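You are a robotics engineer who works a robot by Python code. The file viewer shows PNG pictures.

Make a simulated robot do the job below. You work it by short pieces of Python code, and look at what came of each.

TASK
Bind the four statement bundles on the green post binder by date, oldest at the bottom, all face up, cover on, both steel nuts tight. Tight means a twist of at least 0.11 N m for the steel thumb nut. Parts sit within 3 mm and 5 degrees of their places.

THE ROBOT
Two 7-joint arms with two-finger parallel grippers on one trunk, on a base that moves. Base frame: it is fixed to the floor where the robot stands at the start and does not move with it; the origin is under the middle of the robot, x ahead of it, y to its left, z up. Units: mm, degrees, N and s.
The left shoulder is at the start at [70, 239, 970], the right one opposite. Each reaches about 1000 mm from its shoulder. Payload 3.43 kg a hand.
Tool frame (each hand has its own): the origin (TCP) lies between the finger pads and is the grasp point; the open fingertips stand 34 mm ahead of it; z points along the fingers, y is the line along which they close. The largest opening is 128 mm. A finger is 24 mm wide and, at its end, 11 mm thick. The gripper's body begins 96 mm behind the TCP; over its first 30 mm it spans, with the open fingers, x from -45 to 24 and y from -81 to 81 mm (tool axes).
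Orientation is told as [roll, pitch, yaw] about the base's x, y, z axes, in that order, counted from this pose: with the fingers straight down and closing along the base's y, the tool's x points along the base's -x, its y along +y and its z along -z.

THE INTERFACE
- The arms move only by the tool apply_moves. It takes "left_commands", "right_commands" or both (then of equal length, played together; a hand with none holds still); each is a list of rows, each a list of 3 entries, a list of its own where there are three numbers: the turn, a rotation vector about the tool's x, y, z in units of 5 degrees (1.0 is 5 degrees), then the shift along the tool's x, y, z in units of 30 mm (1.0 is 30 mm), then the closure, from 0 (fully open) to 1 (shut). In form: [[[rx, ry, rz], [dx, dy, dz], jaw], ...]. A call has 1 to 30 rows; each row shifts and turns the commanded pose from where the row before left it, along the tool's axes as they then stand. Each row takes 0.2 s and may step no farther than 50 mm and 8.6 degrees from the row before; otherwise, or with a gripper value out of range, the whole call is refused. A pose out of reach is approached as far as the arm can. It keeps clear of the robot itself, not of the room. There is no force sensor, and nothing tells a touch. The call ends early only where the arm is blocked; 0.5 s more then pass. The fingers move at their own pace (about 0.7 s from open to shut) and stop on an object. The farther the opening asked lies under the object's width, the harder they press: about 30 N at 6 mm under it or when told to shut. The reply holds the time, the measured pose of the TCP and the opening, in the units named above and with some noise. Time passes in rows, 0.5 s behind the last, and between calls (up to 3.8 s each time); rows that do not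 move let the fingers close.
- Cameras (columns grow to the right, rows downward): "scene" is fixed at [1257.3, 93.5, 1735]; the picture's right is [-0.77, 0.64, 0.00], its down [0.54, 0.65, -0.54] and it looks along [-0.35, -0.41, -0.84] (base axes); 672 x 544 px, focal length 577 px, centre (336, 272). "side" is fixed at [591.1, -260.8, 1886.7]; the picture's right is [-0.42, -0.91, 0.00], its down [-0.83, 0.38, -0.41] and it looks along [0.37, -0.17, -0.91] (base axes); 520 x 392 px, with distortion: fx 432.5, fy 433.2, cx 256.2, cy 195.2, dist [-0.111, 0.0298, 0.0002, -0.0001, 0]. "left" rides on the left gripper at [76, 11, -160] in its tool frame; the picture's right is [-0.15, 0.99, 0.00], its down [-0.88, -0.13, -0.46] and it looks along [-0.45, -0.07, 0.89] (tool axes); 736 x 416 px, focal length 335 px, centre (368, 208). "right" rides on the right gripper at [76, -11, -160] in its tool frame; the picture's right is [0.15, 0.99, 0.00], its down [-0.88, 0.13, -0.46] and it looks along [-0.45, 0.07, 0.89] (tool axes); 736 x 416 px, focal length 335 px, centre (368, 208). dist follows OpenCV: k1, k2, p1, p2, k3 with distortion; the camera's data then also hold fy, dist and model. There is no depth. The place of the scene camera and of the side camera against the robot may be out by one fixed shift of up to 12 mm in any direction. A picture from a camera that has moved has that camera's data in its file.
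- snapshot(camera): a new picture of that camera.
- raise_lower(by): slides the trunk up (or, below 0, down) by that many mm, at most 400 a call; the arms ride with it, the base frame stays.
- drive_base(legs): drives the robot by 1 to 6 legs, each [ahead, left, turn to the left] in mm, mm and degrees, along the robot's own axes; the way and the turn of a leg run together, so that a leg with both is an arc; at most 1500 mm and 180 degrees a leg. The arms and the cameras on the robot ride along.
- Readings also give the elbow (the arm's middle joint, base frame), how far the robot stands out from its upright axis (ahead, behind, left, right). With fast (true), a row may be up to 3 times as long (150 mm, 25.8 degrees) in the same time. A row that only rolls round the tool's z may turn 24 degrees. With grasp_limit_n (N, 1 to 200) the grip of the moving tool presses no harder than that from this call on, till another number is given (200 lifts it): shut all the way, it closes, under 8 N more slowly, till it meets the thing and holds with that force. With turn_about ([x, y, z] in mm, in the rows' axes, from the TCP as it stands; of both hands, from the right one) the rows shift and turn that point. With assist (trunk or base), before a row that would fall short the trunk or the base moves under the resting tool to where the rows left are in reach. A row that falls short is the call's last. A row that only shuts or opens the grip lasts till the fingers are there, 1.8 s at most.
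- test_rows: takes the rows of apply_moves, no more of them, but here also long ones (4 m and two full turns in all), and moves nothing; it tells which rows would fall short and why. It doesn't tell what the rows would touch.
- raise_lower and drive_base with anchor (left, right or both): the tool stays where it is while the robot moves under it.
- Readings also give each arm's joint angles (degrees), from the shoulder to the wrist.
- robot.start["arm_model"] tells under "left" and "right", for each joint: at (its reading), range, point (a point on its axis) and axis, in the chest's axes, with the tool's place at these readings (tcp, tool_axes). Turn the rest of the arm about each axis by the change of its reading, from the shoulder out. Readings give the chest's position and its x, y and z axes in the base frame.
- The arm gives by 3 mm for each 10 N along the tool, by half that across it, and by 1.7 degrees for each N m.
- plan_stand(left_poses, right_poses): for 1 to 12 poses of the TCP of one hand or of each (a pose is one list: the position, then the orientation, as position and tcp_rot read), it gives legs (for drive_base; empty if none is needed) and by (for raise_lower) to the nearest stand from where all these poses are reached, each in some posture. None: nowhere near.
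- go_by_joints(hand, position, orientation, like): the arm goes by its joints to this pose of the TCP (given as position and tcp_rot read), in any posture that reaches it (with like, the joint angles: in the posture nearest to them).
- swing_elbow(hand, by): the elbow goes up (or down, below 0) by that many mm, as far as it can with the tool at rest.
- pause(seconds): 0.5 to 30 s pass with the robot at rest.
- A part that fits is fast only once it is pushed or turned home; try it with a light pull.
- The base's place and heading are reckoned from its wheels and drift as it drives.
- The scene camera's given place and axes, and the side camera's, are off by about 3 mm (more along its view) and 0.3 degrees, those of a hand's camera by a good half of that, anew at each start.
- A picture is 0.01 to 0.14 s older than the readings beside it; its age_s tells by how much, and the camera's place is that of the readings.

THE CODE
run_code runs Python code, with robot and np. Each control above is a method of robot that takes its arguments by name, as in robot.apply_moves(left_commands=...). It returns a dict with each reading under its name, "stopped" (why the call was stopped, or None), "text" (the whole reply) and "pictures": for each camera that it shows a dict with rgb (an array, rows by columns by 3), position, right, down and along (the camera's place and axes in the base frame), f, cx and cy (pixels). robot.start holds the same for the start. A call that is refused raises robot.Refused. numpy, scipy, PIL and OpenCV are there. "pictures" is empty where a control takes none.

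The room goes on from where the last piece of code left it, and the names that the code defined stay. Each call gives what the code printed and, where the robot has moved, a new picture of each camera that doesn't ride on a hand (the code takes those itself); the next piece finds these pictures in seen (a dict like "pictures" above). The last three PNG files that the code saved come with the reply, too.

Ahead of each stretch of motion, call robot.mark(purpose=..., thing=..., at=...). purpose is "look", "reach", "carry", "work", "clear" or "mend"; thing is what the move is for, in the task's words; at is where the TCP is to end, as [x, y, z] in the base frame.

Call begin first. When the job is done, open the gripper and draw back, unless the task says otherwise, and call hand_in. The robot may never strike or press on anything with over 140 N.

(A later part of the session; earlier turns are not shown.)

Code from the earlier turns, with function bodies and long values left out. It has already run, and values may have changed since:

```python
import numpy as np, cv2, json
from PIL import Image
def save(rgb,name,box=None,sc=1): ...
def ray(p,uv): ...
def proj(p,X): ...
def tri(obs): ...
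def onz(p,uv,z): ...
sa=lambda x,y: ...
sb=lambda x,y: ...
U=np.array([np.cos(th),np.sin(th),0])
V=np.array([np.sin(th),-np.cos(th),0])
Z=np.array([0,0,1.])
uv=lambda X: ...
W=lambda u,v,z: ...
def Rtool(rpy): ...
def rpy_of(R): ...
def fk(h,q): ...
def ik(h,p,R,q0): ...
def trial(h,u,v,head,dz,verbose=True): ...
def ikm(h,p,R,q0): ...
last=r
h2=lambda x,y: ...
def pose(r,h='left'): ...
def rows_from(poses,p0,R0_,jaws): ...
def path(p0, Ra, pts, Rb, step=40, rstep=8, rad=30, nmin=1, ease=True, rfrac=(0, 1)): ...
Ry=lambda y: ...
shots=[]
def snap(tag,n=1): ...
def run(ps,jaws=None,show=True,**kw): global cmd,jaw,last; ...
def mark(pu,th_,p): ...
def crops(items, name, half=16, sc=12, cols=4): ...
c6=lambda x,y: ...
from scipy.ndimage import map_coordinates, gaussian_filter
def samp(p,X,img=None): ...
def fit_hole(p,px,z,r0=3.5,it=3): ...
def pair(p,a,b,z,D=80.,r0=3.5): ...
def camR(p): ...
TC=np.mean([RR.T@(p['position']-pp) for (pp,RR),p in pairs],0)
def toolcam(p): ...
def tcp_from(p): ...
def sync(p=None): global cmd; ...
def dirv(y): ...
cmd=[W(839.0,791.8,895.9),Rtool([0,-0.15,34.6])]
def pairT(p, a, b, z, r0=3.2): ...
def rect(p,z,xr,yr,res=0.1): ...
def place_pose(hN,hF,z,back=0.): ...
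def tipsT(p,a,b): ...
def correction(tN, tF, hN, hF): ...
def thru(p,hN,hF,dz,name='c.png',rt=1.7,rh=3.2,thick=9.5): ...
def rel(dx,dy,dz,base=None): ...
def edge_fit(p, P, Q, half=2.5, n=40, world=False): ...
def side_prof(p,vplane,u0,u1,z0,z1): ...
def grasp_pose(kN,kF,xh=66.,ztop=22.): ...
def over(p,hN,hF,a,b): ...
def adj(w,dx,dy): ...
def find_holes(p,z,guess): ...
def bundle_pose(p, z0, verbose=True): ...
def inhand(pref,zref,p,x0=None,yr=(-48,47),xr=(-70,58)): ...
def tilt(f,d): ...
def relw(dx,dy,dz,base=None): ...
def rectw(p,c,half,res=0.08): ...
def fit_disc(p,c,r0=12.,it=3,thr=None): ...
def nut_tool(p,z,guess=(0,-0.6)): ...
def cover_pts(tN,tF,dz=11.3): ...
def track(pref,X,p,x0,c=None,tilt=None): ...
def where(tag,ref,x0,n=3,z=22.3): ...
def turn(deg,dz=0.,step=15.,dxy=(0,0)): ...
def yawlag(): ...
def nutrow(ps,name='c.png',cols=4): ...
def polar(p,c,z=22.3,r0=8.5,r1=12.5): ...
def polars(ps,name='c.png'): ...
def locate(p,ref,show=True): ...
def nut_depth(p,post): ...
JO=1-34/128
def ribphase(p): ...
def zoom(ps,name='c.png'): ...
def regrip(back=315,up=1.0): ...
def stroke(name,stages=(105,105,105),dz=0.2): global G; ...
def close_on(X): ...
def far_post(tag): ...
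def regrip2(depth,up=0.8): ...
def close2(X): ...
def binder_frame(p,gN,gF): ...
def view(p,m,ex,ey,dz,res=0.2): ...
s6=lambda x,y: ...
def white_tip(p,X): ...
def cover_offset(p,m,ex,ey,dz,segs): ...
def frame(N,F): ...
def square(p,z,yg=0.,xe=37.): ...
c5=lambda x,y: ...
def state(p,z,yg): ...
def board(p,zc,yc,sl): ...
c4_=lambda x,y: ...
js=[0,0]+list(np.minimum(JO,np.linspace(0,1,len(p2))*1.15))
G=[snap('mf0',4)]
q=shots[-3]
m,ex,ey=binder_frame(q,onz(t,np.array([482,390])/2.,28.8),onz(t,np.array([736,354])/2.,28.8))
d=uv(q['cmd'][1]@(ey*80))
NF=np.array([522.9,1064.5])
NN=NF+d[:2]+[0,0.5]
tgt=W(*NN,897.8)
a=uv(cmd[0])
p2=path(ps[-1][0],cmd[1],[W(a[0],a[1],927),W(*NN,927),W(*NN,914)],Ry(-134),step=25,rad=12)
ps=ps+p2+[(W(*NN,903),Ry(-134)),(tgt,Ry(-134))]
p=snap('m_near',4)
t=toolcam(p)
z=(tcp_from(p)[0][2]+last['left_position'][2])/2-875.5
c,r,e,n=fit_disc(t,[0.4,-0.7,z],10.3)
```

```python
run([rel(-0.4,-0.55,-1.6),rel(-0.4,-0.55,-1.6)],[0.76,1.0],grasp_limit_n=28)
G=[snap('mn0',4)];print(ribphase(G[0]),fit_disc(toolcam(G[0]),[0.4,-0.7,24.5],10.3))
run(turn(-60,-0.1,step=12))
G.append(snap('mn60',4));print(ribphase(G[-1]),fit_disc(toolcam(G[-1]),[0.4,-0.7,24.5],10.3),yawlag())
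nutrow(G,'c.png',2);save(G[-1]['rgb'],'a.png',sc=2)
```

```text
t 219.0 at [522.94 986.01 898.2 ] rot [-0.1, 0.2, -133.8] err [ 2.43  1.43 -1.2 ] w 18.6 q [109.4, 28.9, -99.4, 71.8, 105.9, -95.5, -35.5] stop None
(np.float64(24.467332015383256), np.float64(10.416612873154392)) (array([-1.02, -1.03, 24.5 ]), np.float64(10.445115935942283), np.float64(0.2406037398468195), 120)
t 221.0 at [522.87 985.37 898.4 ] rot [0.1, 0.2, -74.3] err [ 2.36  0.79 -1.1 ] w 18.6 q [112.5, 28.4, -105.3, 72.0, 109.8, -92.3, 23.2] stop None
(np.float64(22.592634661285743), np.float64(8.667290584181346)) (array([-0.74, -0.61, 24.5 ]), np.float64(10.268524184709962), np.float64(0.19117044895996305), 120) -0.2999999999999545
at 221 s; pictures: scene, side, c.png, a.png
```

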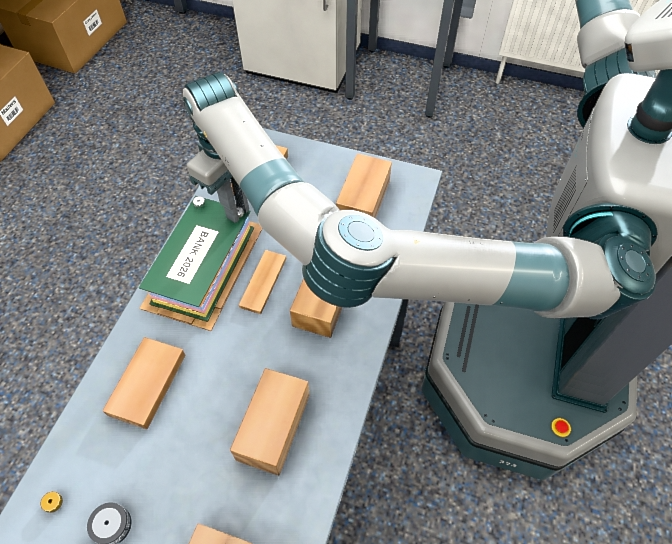

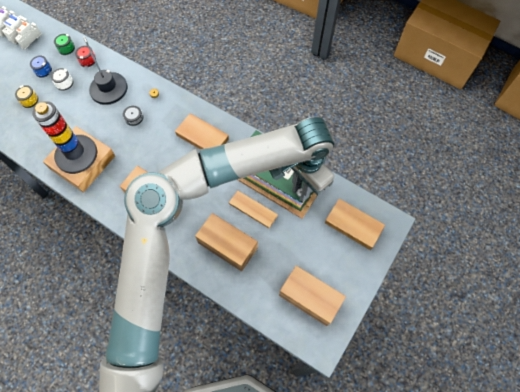

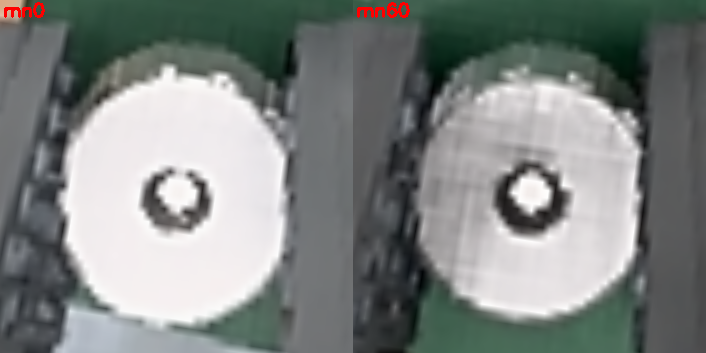

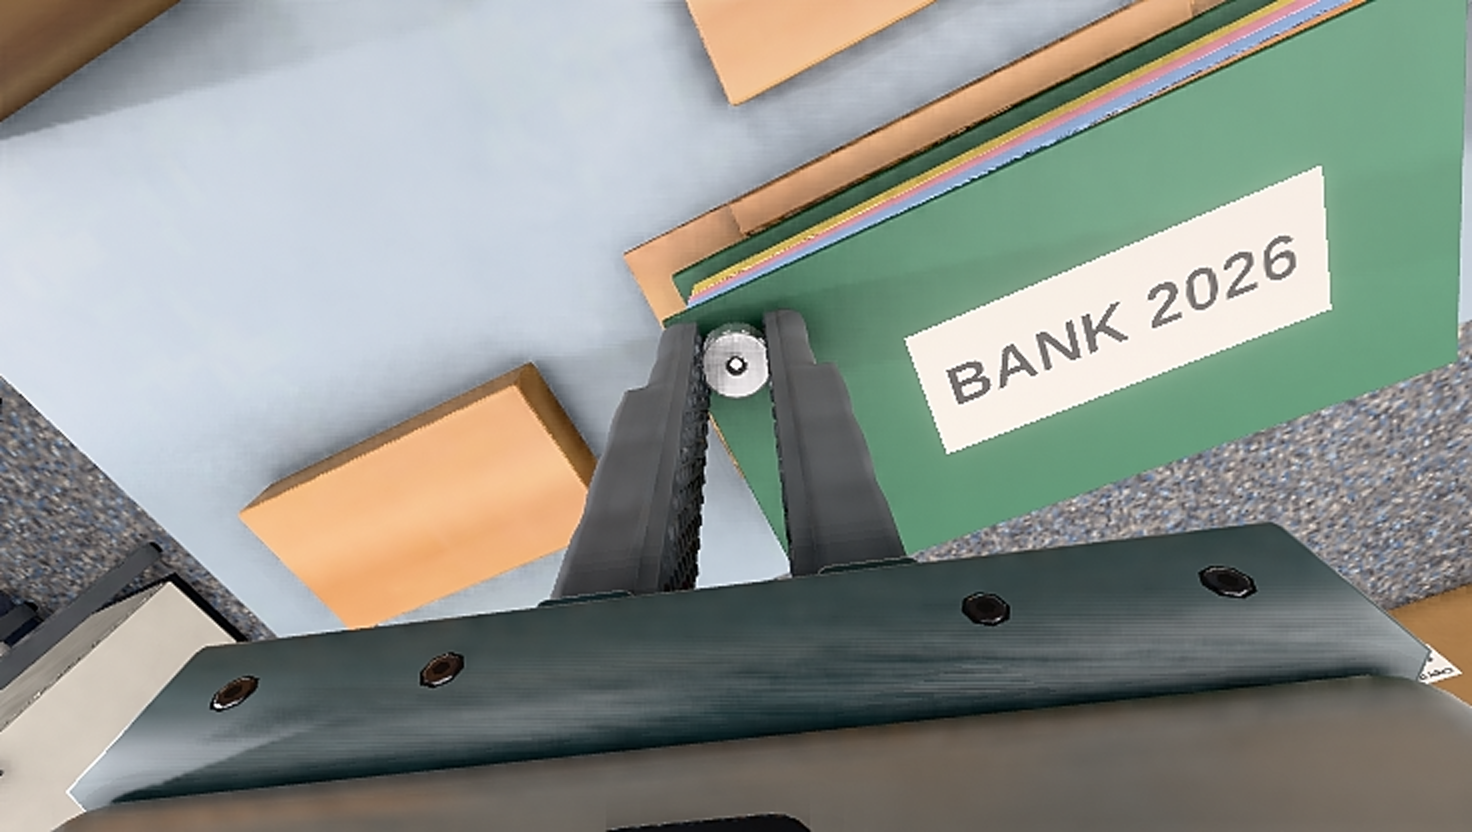

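```python
p=snap('stack',8);t=toolcam(p);R_=cmd[1]
def T2(u,v,z): # table offsets from the near nut axis -> tool frame
    X=np.stack(np.broadcast_arrays(u,v,z),-1).astype(float)
    w=X[...,0:1]*U+X[...,1:2]*V+(X[...,2:3]-875.5)*Z
    return w@R_+np.array([-0.7,-0.6,23.2])
us=np.arange(-25,215,0.2);vs=np.arange(-45,5,0.1)
im=samp(t,T2(us[None,:],vs[:,None],812.6)).astype(np.uint8)
Image.fromarray(im).save('a.png')
# rays: for each colour boundary print v at the assumed heights
cam=uv(R_@(TC-np.array([-0.7,-0.6,23.2])))+[0,0,875.5];print('cam',cam)
for u0 in (10,50,90,130,160):
    col=samp(t,T2(np.linspace(u0-6,u0+6,13)[None,:],vs[:,None],812.6)).mean(1)
    g=np.linalg.norm(np.gradient(gaussian_filter(col,(2,0)),axis=0),axis=1)
    pk=[i for i in range(1,len(g)-1) if g[i]>g[i-1] and g[i]>=g[i+1] and g[i]>2]
    print(u0,[(round(vs[i],1),tuple(col[min(i+6,len(g)-1)].round().astype(int).tolist())) for i in pk])
```

```text
cam [  32.29  -70.13 1058.59]
10 [(np.float64(-34.7), (126, 94, 71)), (np.float64(-33.7), (198, 151, 117)), (np.float64(-22.4), (139, 102, 70)), (np.float64(-20.4), (43, 57, 33)), (np.float64(-19.2), (67, 100, 78)), (np.float64(-14.5), (69, 80, 44)), (np.float64(-13.4), (198, 182, 111)), (np.float64(-12.3), (205, 178, 92)), (np.float64(-10.9), (223, 183, 137)), (np.float64(-10.1), (206, 151, 143)), (np.float64(-8.0), (161, 166, 200)), (np.float64(-7.0), (159, 186, 215)), (np.float64(-5.7), (39, 75, 71)), (np.float64(-4.5), (87, 128, 107))]
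50 [(np.float64(-35.1), (109, 78, 52)), (np.float64(-33.8), (221, 171, 129)), (np.float64(-22.7), (81, 56, 31)), (np.float64(-21.4), (23, 35, 15)), (np.float64(-20.3), (68, 98, 77)), (np.float64(-15.3), (72, 80, 43)), (np.float64(-14.3), (191, 173, 103)), (np.float64(-11.9), (232, 188, 144)), (np.float64(-11.0), (206, 144, 140)), (np.float64(-10.1), (205, 156, 172)), (np.float64(-8.9), (162, 166, 196)), (np.float64(-6.9), (160, 187, 211)), (np.float64(-5.7), (36, 73, 65)), (np.float64(-4.6), (103, 147, 122))]
90 [(np.float64(-35.6), (120, 89, 63)), (np.float64(-34.2), (227, 176, 132)), (np.float64(-23.3), (93, 70, 43)), (np.float64(-22.4), (25, 30, 9)), (np.float64(-21.1), (76, 103, 84)), (np.float64(-16.2), (76, 83, 45)), (np.float64(-15.2), (193, 174, 102)), (np.float64(-12.9), (218, 167, 130)), (np.float64(-12.2), (206, 143, 136)), (np.float64(-11.4), (212, 148, 158)), (np.float64(-9.7), (161, 163, 192)), (np.float64(-6.9), (158, 185, 206)), (np.float64(-5.8), (36, 72, 63)), (np.float64(-4.7), (115, 159, 134))]
130 [(np.float64(-36.0), (122, 91, 66)), (np.float64(-34.7), (228, 177, 133)), (np.float64(-23.5), (31, 26, 6)), (np.float64(-22.1), (74, 102, 81)), (np.float64(-17.1), (76, 84, 47)), (np.float64(-16.2), (178, 162, 96)), (np.float64(-13.9), (201, 150, 120)), (np.float64(-13.4), (200, 139, 131)), (np.float64(-12.6), (209, 141, 150)), (np.float64(-10.6), (158, 160, 189)), (np.float64(-5.8), (43, 77, 64)), (np.float64(-4.7), (120, 164, 138))]
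160 [(np.float64(-34.9), (228, 178, 137)), (np.float64(-23.9), (40, 40, 14)), (np.float64(-22.8), (76, 105, 83)), (np.float64(-17.8), (74, 84, 46)), (np.float64(-16.8), (189, 172, 101)), (np.float64(-14.2), (203, 143, 135)), (np.float64(-11.2), (162, 165, 196)), (np.float64(-7.5), (152, 141, 142)), (np.float64(-6.8), (170, 150, 127)), (np.float64(-5.9), (57, 69, 39)), (np.float64(-4.8), (122, 165, 138))]
at 221 s; pictures: a.png
```

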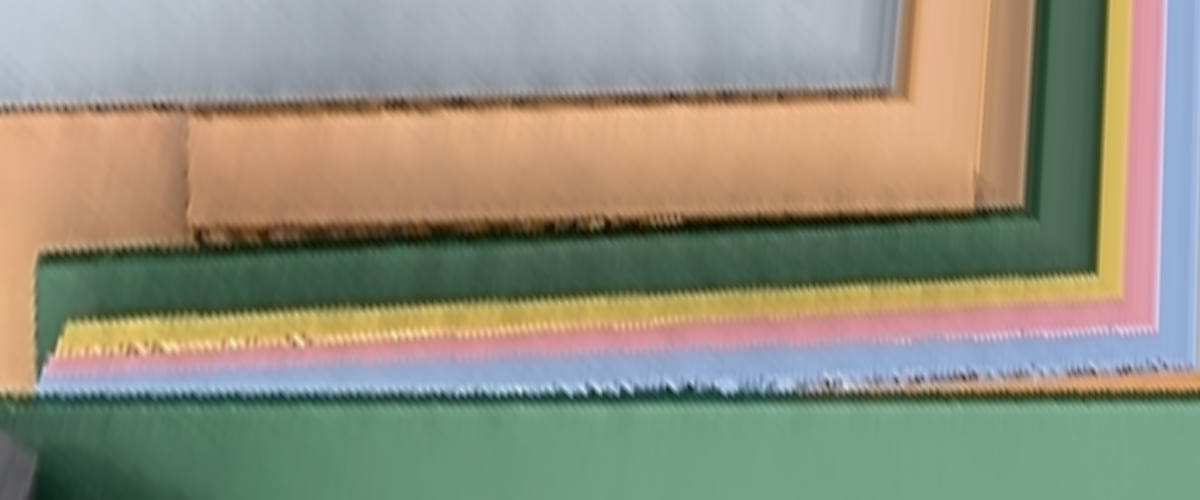

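```python
NN=uv(cmd[0])[:2].copy()
mark('mend','cover (square it on the stack)',W(688,1017,888.5))
run([rel(0,0,-0.5)],[JO],grasp_limit_n=200)
a=uv(cmd[0])
ps=[(W(a[0],a[1],914),cmd[1])]
p2=path(ps[-1][0],cmd[1],[W(a[0],a[1],930),W(688,1026.3,930),W(688,1026.3,904)],Ry(-147.3),step=30,rad=14,rfrac=(0.03,0.88))
js=[JO]+list(JO*np.clip(1-(np.arange(len(p2))-1)/5.,0,1))
for x,j in zip(ps+p2,js): print(uv(x[0]),rpy_of(x[1])[2].round(1),round(j,2))
run(ps+p2,js)
p=snap('sq6',6)
z,yc,sl=square(p,last['left_position'][2]-863.3,0.);board(p,z,yc,sl)
save(p['rgb'],'a.png',sc=2)
```

```text
t 222.5 at [520.28 983.85 900.6 ] rot [0.3, 0.0, -73.8] err [-0.23 -0.73  0.6 ] w 33.6 q [112.6, 28.4, -105.3, 72.2, 109.6, -92.2, 23.9] stop None
[520.51 984.58 914.  ] -74.0 0.73
[520.62 984.61 923.34] -75.3 0.73
[535.97 988.43 930.  ] -83.2 0.73
[554.11 992.95 930.  ] -91.0 0.59
[572.25 997.47 930.  ] -98.9 0.44
[ 590.39 1001.99  930.  ] -106.7 0.29
[ 608.52 1006.5   930.  ] -114.5 0.15
[ 626.66 1011.02  930.  ] -122.4 0.0
[ 644.8  1015.54  930.  ] -130.2 0.0
[ 662.94 1020.06  930.  ] -138.0 0.0
[ 680.97 1024.55  928.97] -145.9 0.0
[ 688.   1026.3   913.35] -147.3 0.0
[ 688.  1026.3  904. ] -147.3 0.0
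t 225.5 at [ 689.54 1026.97  904.8 ] rot [-0.1, 0.1, -147.3] err [1.54 0.67 0.8 ] w 127.6 q [108.6, 33.2, -101.6, 50.4, 102.6, -98.9, -74.5] stop None
cover z 41.9 w 117.00 centre y(0) -0.88 slope 0.65 0.80
   board edges 52.62 -63.33 w 116.0 centre -5.36 | cover centre there -0.45 | end offset 4.91 end x 38.43
at 225 s; pictures: scene, side, a.png
```

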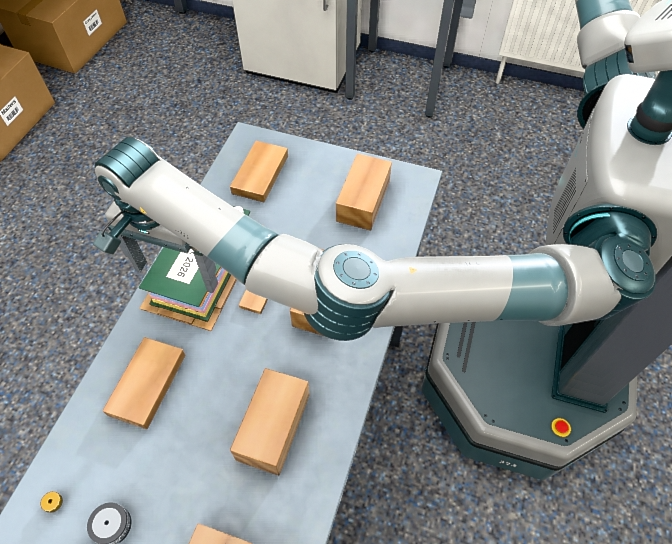

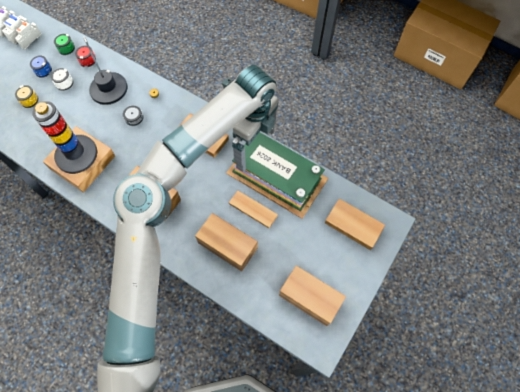

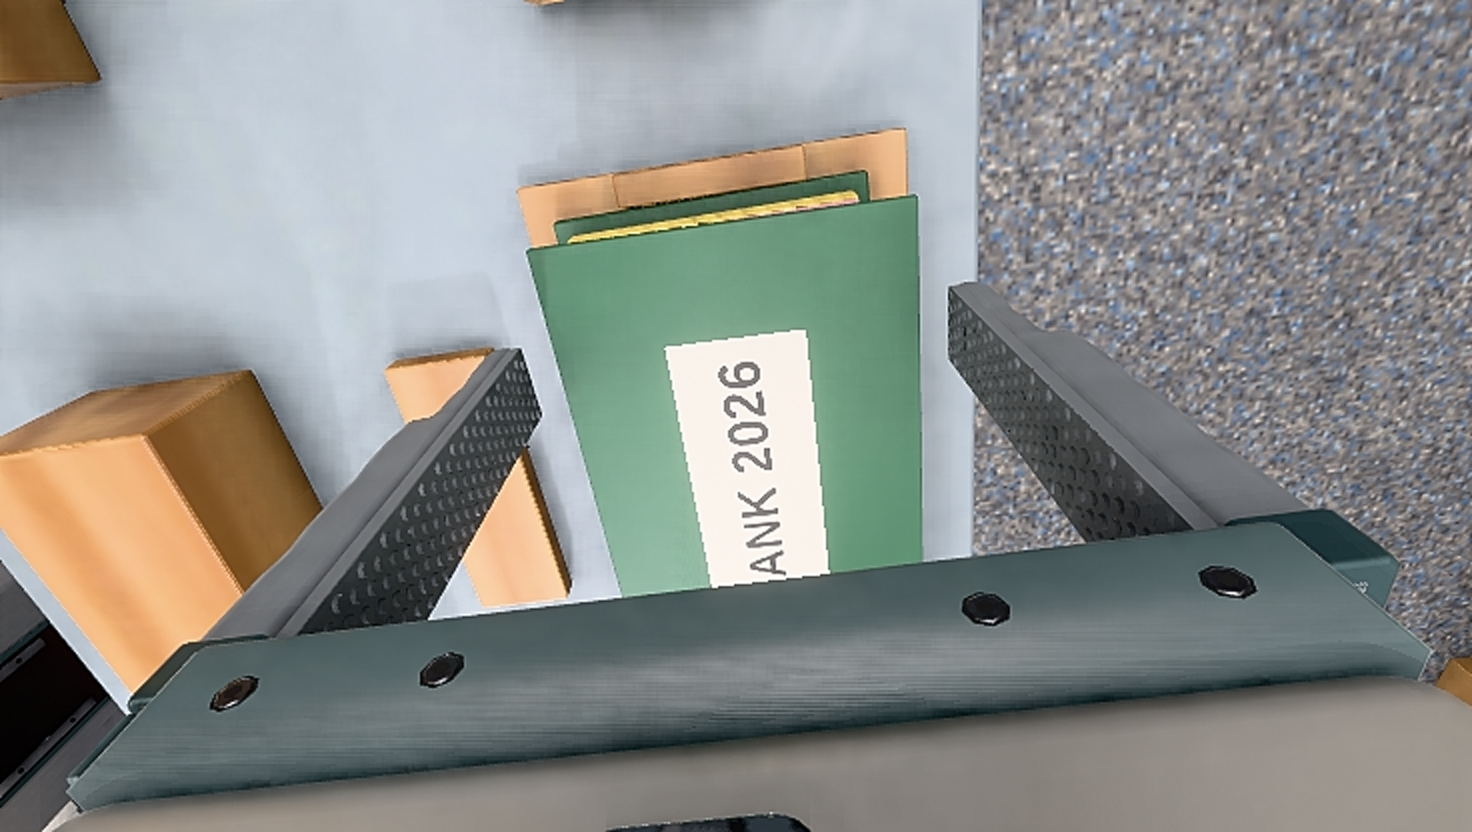

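```python
ps=[rel(0,-0.5,8),rel(0,-2,14.5),rel(0,-4.5,15),rel(0,-6.5,15),rel(0,-8.2,15),rel(0,-9.3,15)]
run(ps)
p=snap('sq7',6)
z,yc,sl=square(p,last['left_position'][2]-863.3,4.5);board(p,z,yc,sl)
save(p['rgb'],'a.png',sc=2)
```

```text
t 227.0 at [ 687.79 1020.18  887.9 ] rot [0.4, 0.2, -147.0] err [-0.15  3.18 -1.1 ] w 128.0 q [107.9, 35.8, -101.1, 56.0, 101.9, -97.0, -71.4] stop None
cover z 25.5 w 116.99 centre y(0) 4.78 slope 0.86 0.98
   board edges 57.68 -58.12 w 115.8 centre -0.22 | cover centre there 5.34 | end offset 5.56 end x 38.65
at 227 s; pictures: scene, side, a.png
```

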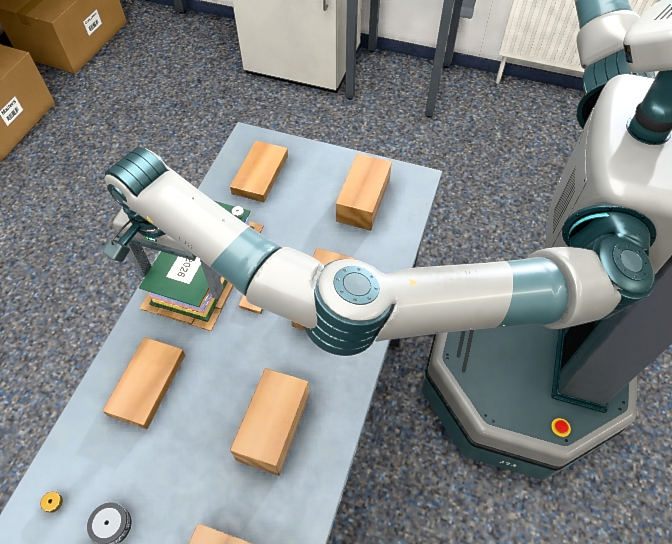

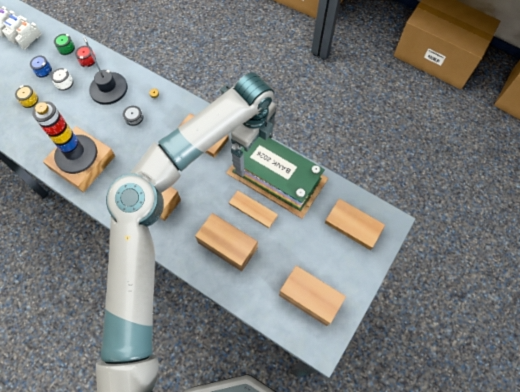

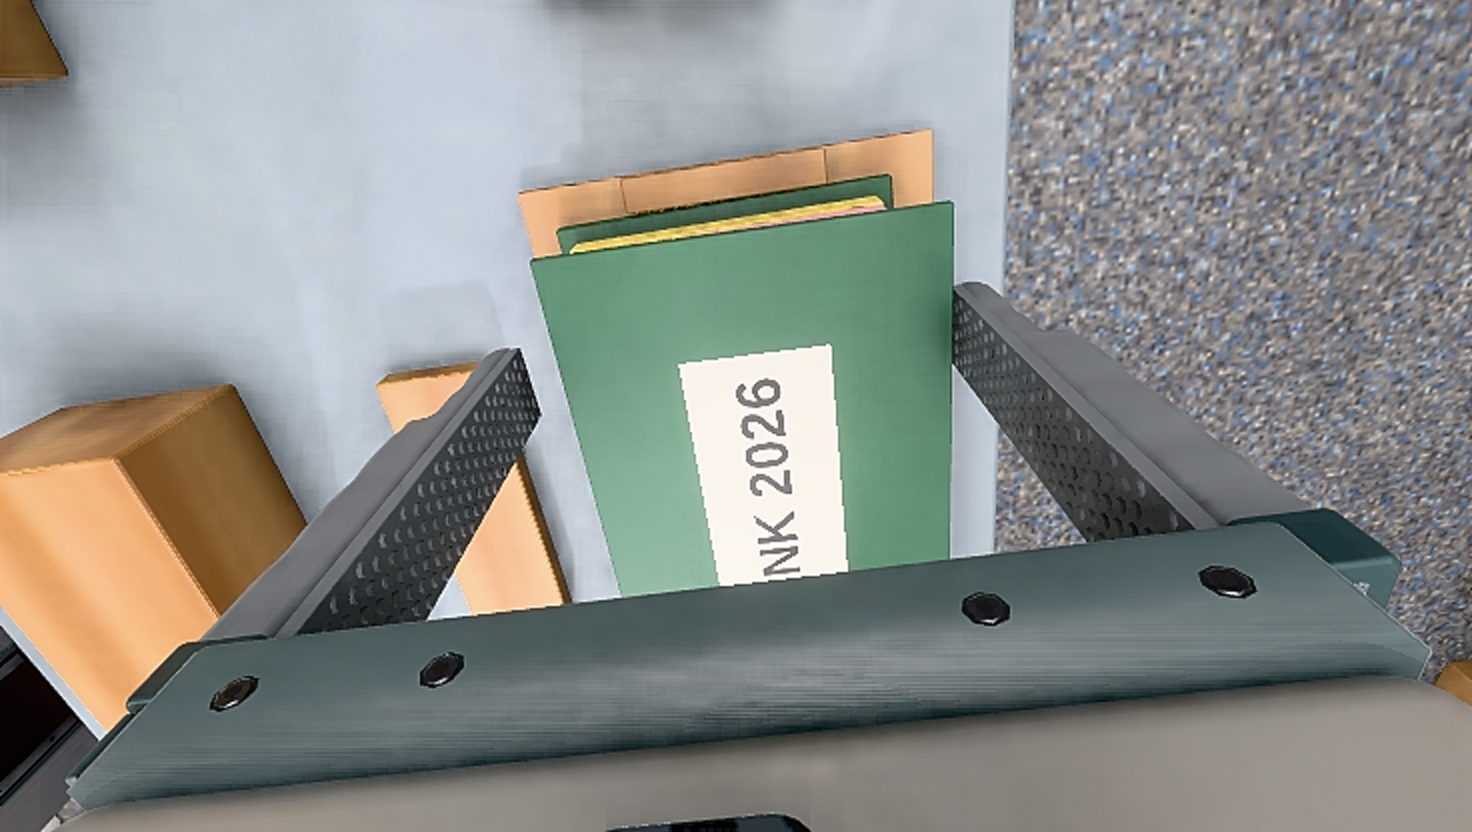

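```python
ims=[]
for i in range(35,43):
    q=shots[i];print(q['tag'],uv(q['cmd'][0]),rpy_of(q['cmd'][1]),uv(tcp_from(q)[0]))
    im=q['rgb'].copy();cv2.putText(im,q['tag'],(5,20),0,0.7,(255,0,0),2);ims.append(im)
Image.fromarray(np.vstack([np.hstack(ims[i:i+2]) for i in range(0,8,2)])).save('a.png')
for q in shots[104:110]+shots[-2:]:
    P_,R_=tcp_from(q);print(q['tag'],uv(q['cmd'][0]),uv(P_),rpy_of(R_))
```

```text
cv3 [ 586.59 1023.03  907.01] [ 0.    0.   32.96] [ 586.39 1023.75  907.51]
cv4 [ 586.8  1024.03  898.01] [ 0.    0.   32.96] [ 588.08 1023.77  897.57]
cv5 [ 586.3  1023.83  888.61] [ 0.    0.   32.96] [ 587.16 1022.74  888.37]
cv6 [ 586.3  1023.83  888.61] [ 0.    0.   32.96] [ 587.31 1023.9   888.26]
n1a [599.7 903.6 872.5] [ 0.  0. 55.] [598.86 902.76 872.81]
n1b [601.58 902.92 848.  ] [ 0.  0. 55.] [602.12 902.23 847.52]
n1c [600.34 902.79 848.  ] [ 0.  0. 55.] [600.14 902.   848.73]
n1d [530.15 977.14 918.3 ] [ 0.  0. 65.] [529.31 976.47 918.49]
sq1 [ 688. 1029.  915.] [ 688.97 1031.39  916.24] [   0.08    0.04 -147.43]
sq2 [ 687.97 1024.5   888.5 ] [ 688.26 1026.69  890.47] [   0.07    0.1  -147.33]
sq3 [ 687.93 1019.52  888.5 ] [ 688.64 1021.81  888.64] [   0.37    0.08 -147.46]
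sq4 [ 687.92 1017.92  888.5 ] [ 688.28 1021.55  887.64] [   0.42    0.08 -147.51]
sq5 [ 687.97 1024.42  888.5 ] [ 687.93 1025.29  888.84] [  -0.04   -0.01 -147.33]
now [ 687.97 1024.42  888.5 ] [ 687.93 1025.29  888.84] [  -0.04   -0.01 -147.33]
sq6 [ 688.  1026.3  904. ] [ 687.59 1027.81  904.66] [  -0.15   -0.   -147.1 ]
sq7 [ 687.94 1017.    889.  ] [ 688.78 1020.18  888.62] [   0.39    0.17 -146.95]
at 227 s; pictures: a.png
```

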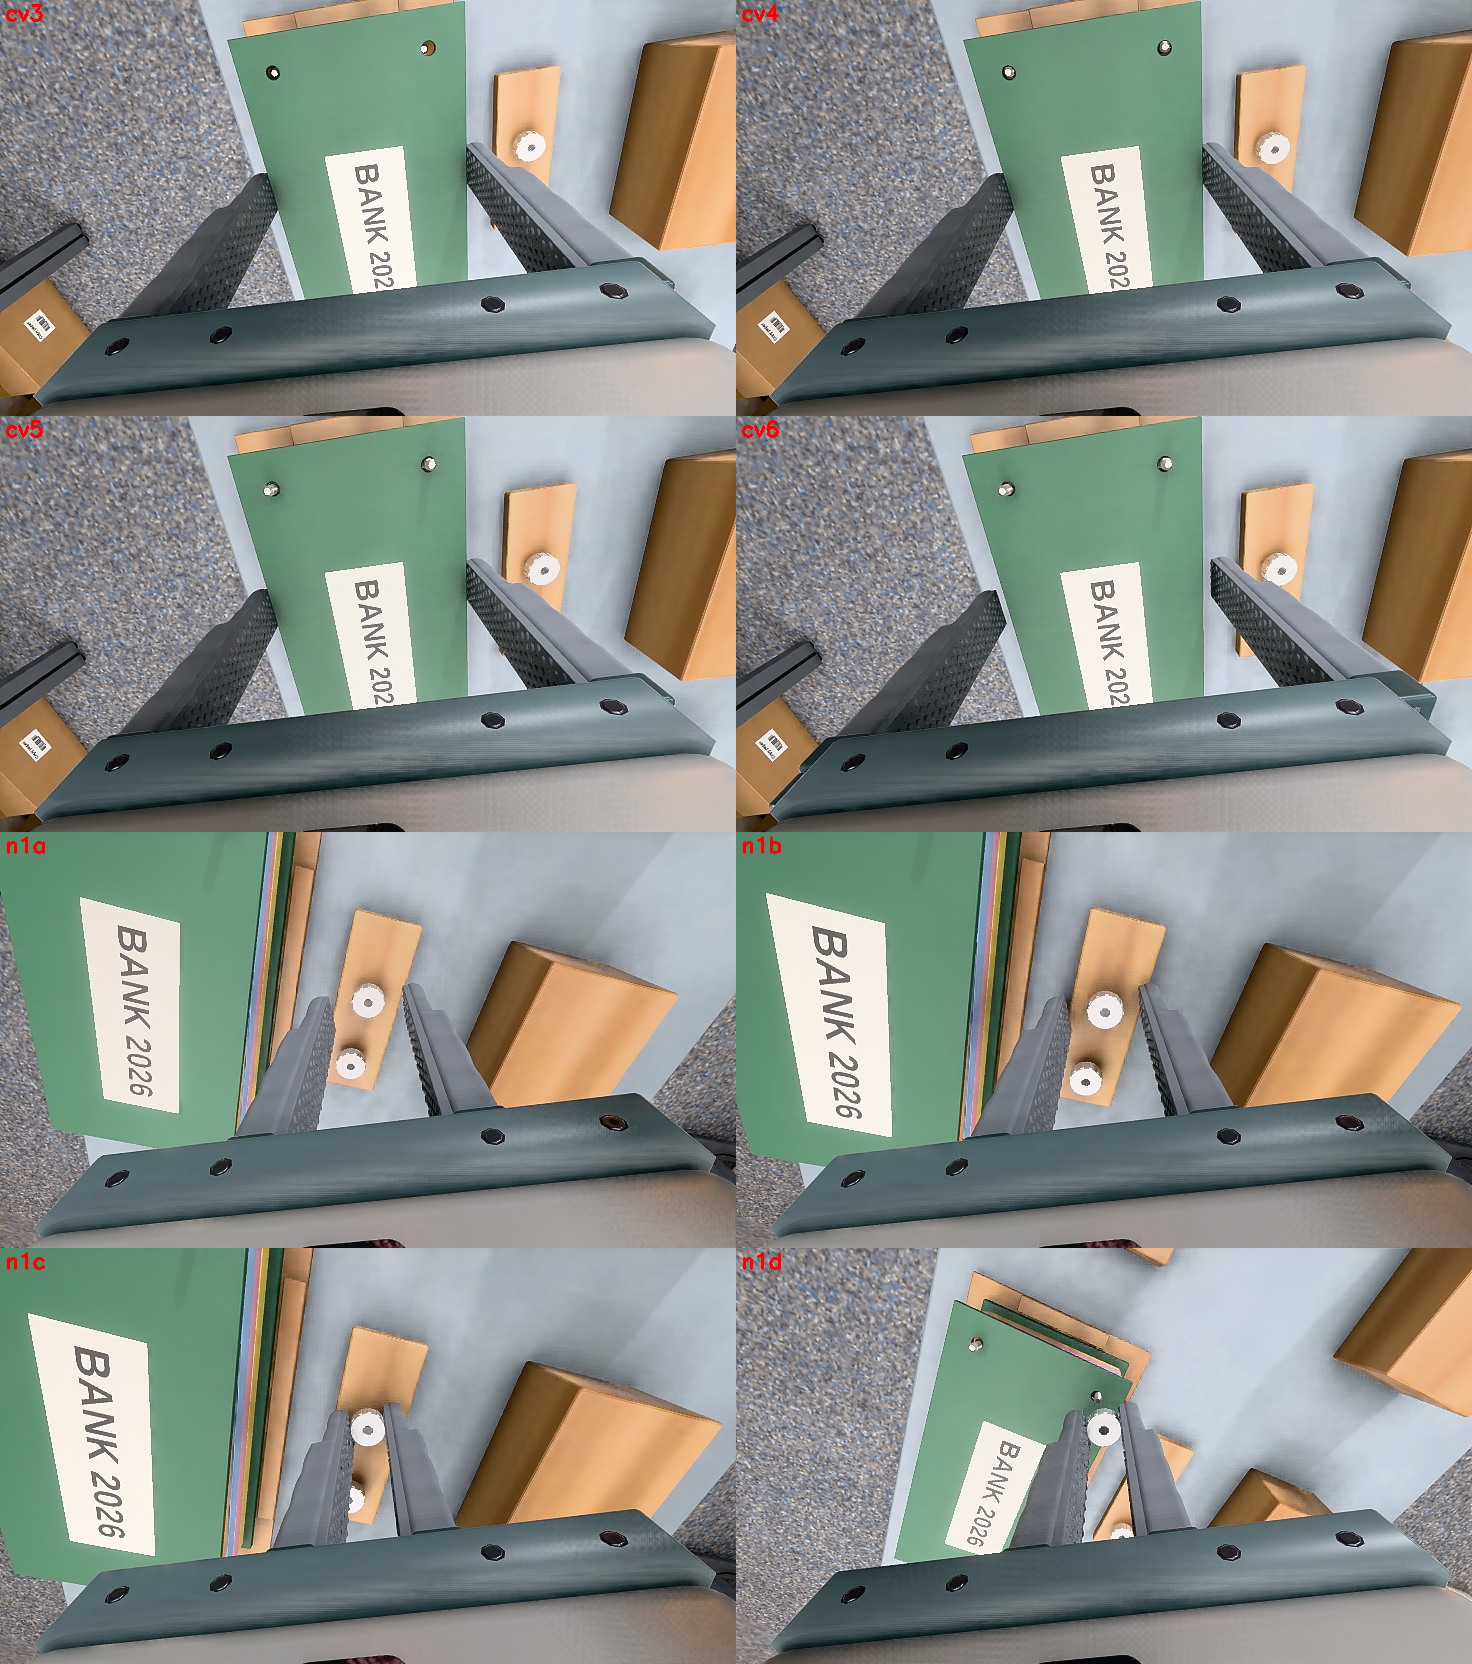

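```python
S={q['tag']:q for q in shots}
items=[(S['cv3'],(273,72)),(S['cv3'],(428,47)),(S['cv6'],(271,74)),(S['cv6'],(429,47)),(S['n1d'],(240,96)),(S['n1d'],(361,147))]
crops(items,'a.png',half=14,sc=14,cols=4)
ims=[]
for i in range(43,47):
    q=shots[i];print(q['tag'],uv(q['cmd'][0]),rpy_of(q['cmd'][1]),uv(tcp_from(q)[0]))
    im=q['rgb'].copy();cv2.putText(im,q['tag'],(5,20),0,0.7,(255,0,0),2);ims.append(im)
Image.fromarray(np.vstack([np.hstack(ims[i:i+2]) for i in range(0,4,2)])).save('b.png')
```

```text
n1e [521.51 985.49 915.3 ] [ 0.  0. 65.] [520.69 985.74 913.79]
n1f [520.91 984.56 910.8 ] [ 0.  0. 65.] [520.03 984.5  911.76]
n1g0 [520.91 984.56 907.8 ] [ 0.  0. 65.] [521.54 985.3  907.76]
n1g1 [520.91 984.56 904.8 ] [ 0.  0. 65.] [521.5  984.17 905.07]
at 227 s; pictures: a.png, b.png
```

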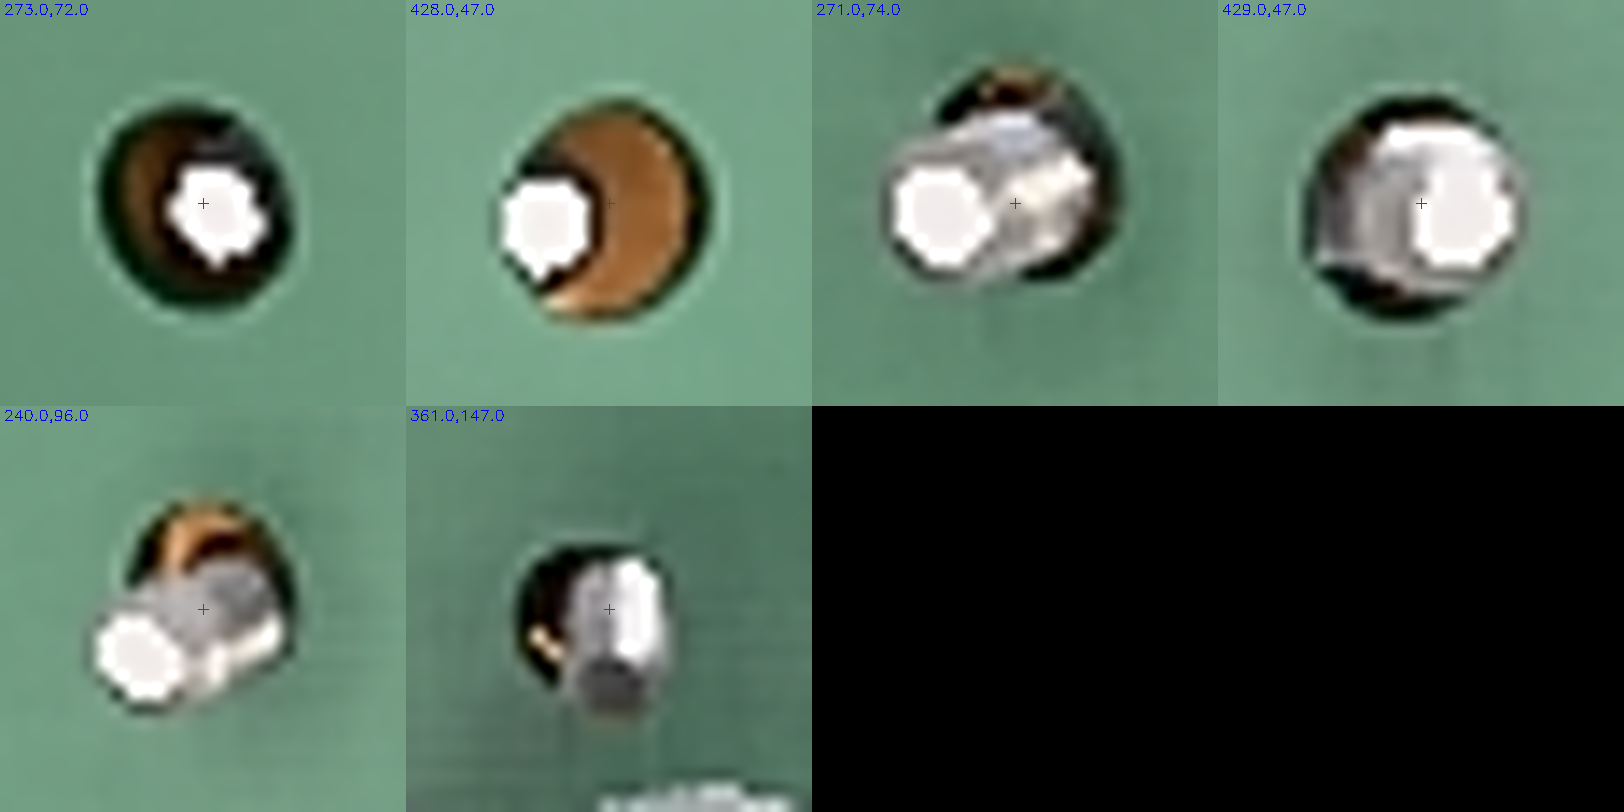

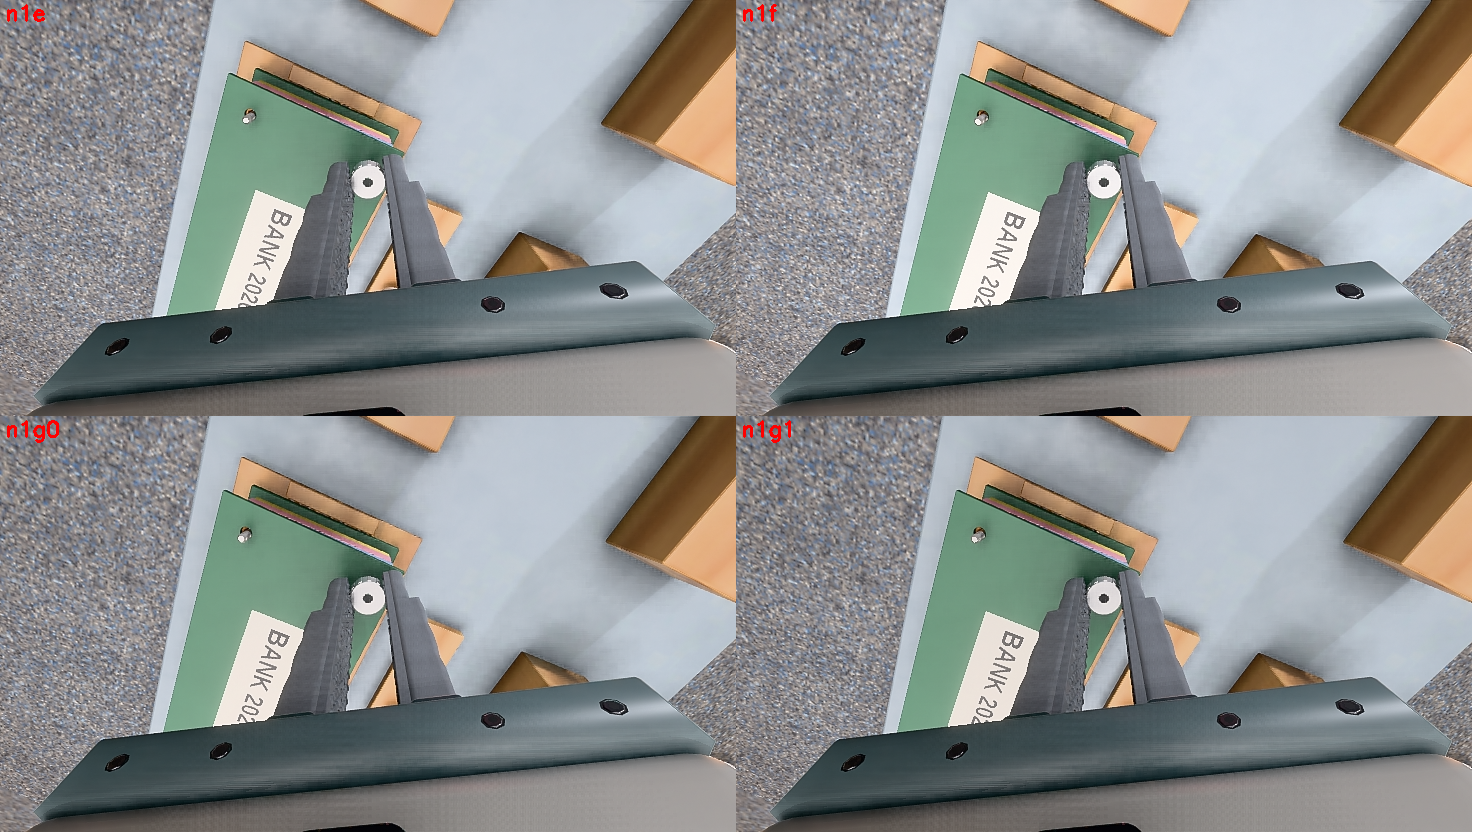

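```python
def hop(y0,y1,uvt,zt,j0,j1,zs=914.,zc=928.,rstep=23.,step=38.,pre=()):
    # straight lift, travel with the turn y0->y1 (may be over 180 deg), straight descent
    a=uv(pre[-1][0] if pre else cmd[0]);ps=list(pre)
    if a[2]<zs-18: ps.append((W(a[0],a[1],(a[2]+zs)/2-2),Ry(y0)))
    ps.append((W(a[0],a[1],zs),Ry(y0)));js=[j0]*len(ps)
    L=np.hypot(uvt[0]-a[0],uvt[1]-a[1])+25
    n=max(int(np.ceil(abs(y1-y0)/rstep)),int(np.ceil(L/step)))
    p2=path(ps[-1][0],Ry(y0),[W(a[0],a[1],zc),W(*uvt,zc),W(*uvt,zs+2)],Ry(y0),step=1e9,rad=12,nmin=n)
    f=np.cumsum(np.r_[0.5,np.ones(n-1),0.5])/n
    ps+=[(x[0],Ry(y0+(y1-y0)*k)) for x,k in zip(p2,f)];js+=list(j0+(j1-j0)*np.clip((f-0.15)/0.55,0,1))
    if zt<zs-12: ps.append((W(*uvt,zt+4.5),Ry(y1)));js.append(j1)
    ps.append((W(*uvt,zt),Ry(y1)));js.append(j1)
    return ps,js
def look_nut(tag):
    p=snap(tag,4);t=toolcam(p)
    z=(tcp_from(p)[0][2]+last['left_position'][2])/2-875.6
    c,r,e,n=fit_disc(t,[0.4,-0.7,z],10.3);print('nut',c,'%.2f %.2f'%(r,e),np.round(ribphase(p),1));return p,c
NN=np.array([521.2,985.0])
tgt=W(*NN,899.6)
mark('mend','near steel nut (back it off so the cover can be squared)',tgt)
ps,js=hop(-147.3,-164,NN,899.6,0.,JO,pre=[rel(0,5.5,0),rel(0,7,-6)])
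for x,j in zip(ps,js): print(uv(x[0]),rpy_of(x[1])[2].round(1),round(j,2))
run(ps,js)
p,c=look_nut('m_near2');save(p['rgb'],'a.png',sc=2)
```

```text
[ 687.97 1022.5   889.  ] -147.3 0.0
[ 687.98 1024.    895.  ] -147.3 0.0
[ 687.98 1024.    902.5 ] -147.3 0.0
[ 687.98 1024.    914.  ] -147.3 0.0
[ 682.77 1022.78  927.21] -148.7 0.0
[ 651.87 1015.56  928.  ] -151.5 0.13
[ 620.9  1008.31  928.  ] -154.3 0.36
[ 589.94 1001.07  928.  ] -157.0 0.58
[558.97 993.83 928.  ] -159.8 0.73
[528.02 986.59 927.65] -162.6 0.73
[521.2 985.  916. ] -164.0 0.73
[521.2 985.  904.1] -164.0 0.73
[521.2 985.  899.6] -164.0 0.73
t 229.9 at [521.87 985.09 900.6 ] rot [-0.1, 0.3, -164.0] err [0.67 0.09 1.  ] w 33.9 q [109.5, 29.0, -98.5, 71.9, 105.3, -96.2, -65.5] stop None
nut [-1.12 -0.32 25.54] 10.62 0.15 [23.5 16.4]
at 230 s; pictures: scene, side, a.png
```

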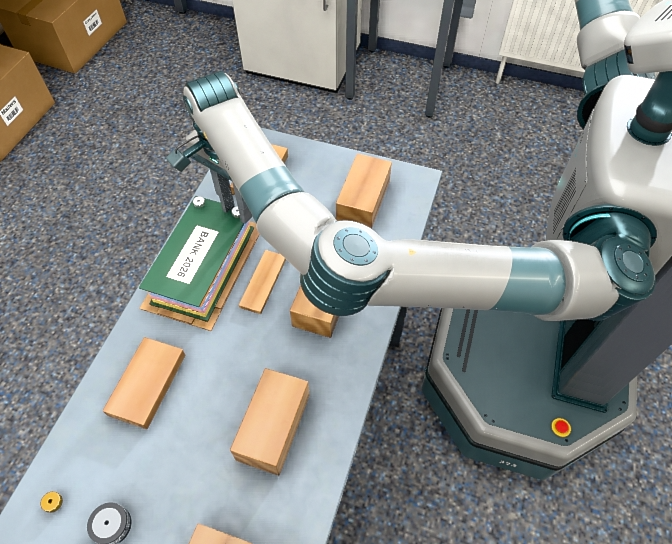

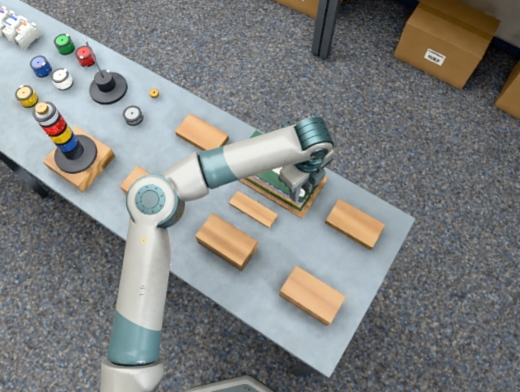

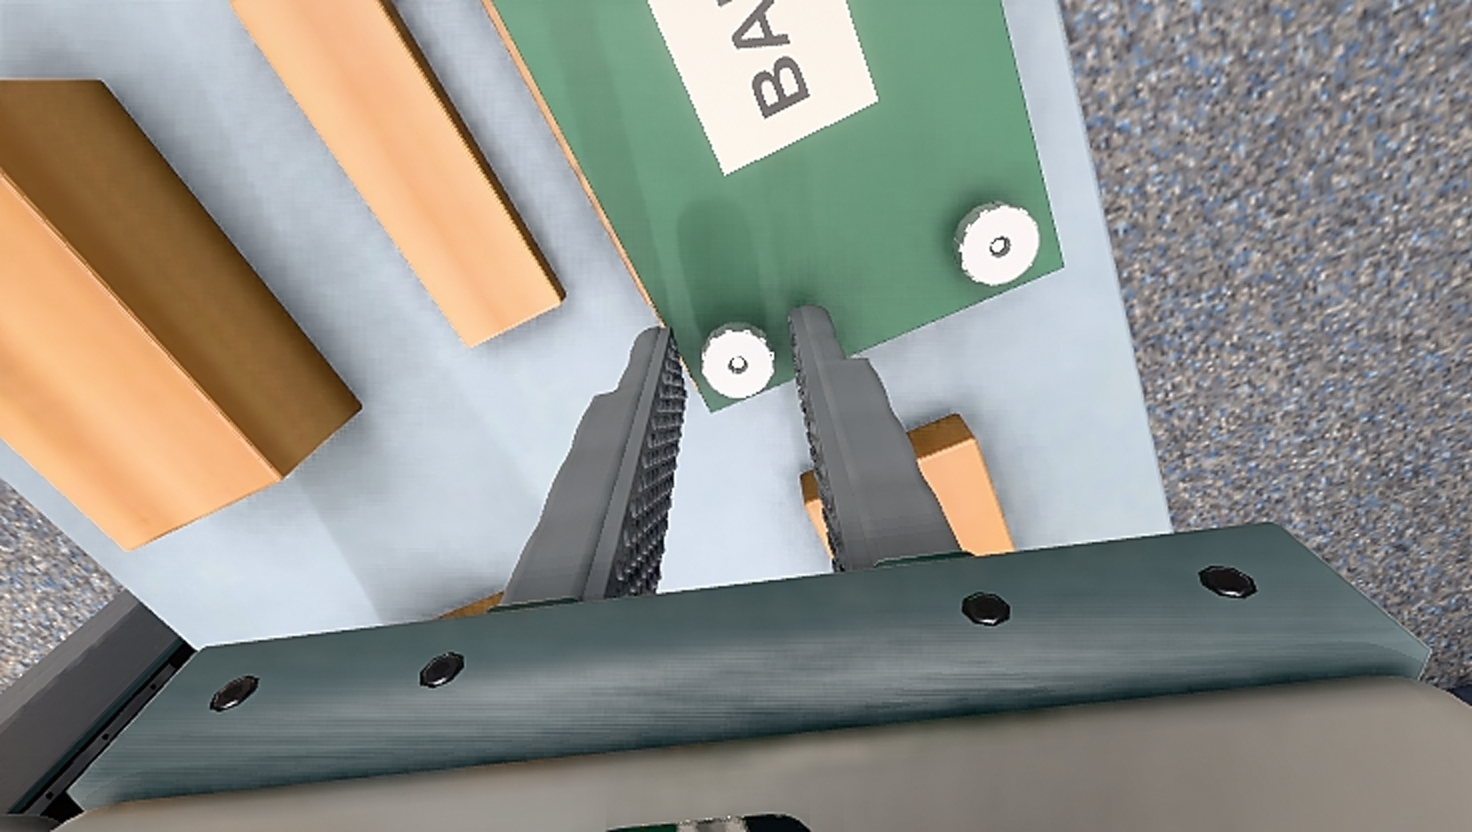

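```python
run([rel(-0.8,0.2,0.3),rel(-0.8,0.2,0.3)],[0.76,1.0],grasp_limit_n=22)
G=[snap('mn2_0',4)];print(ribphase(G[0]),fit_disc(toolcam(G[0]),[0.4,-0.7,24.5],10.3),yawlag())
run(turn(-225,-0.5,step=19))
G.append(snap('mn2_225',4));print(ribphase(G[-1]),fit_disc(toolcam(G[-1]),[0.4,-0.7,24.5],10.3),yawlag())
nutrow(G,'c.png',2);save(G[-1]['rgb'],'a.png',sc=2)
NN=uv(cmd[0])[:2].copy();print(NN)
```

```text
t 231.2 at [522.17 983.86 900.2 ] rot [0.1, 0.1, -164.0] err [ 1.79 -1.1   0.9 ] w 18.9 q [109.3, 29.1, -98.4, 71.9, 105.4, -96.1, -65.5] stop None
(np.float64(23.977205442337187), np.float64(14.286358848482632)) (array([-0.46, -0.71, 24.5 ]), np.float64(10.435187334965288), np.float64(0.19627117967863406), 120) 0.0
t 234.1 at [521.7  984.04 900.7 ] rot [0.1, -0.2, 61.2] err [ 1.33 -0.93  0.9 ] w 18.9 q [120.9, 25.0, -122.5, 71.6, 122.0, -83.2, 154.0] stop None
(np.float64(23.963988563517507), np.float64(14.433296710988673)) (array([-0.41, -0.66, 24.5 ]), np.float64(10.267926765895336), np.float64(0.14972503059692333), 120) 0.19999999999998863
[520.38 984.97]
at 234 s; pictures: scene, side, c.png, a.png
```

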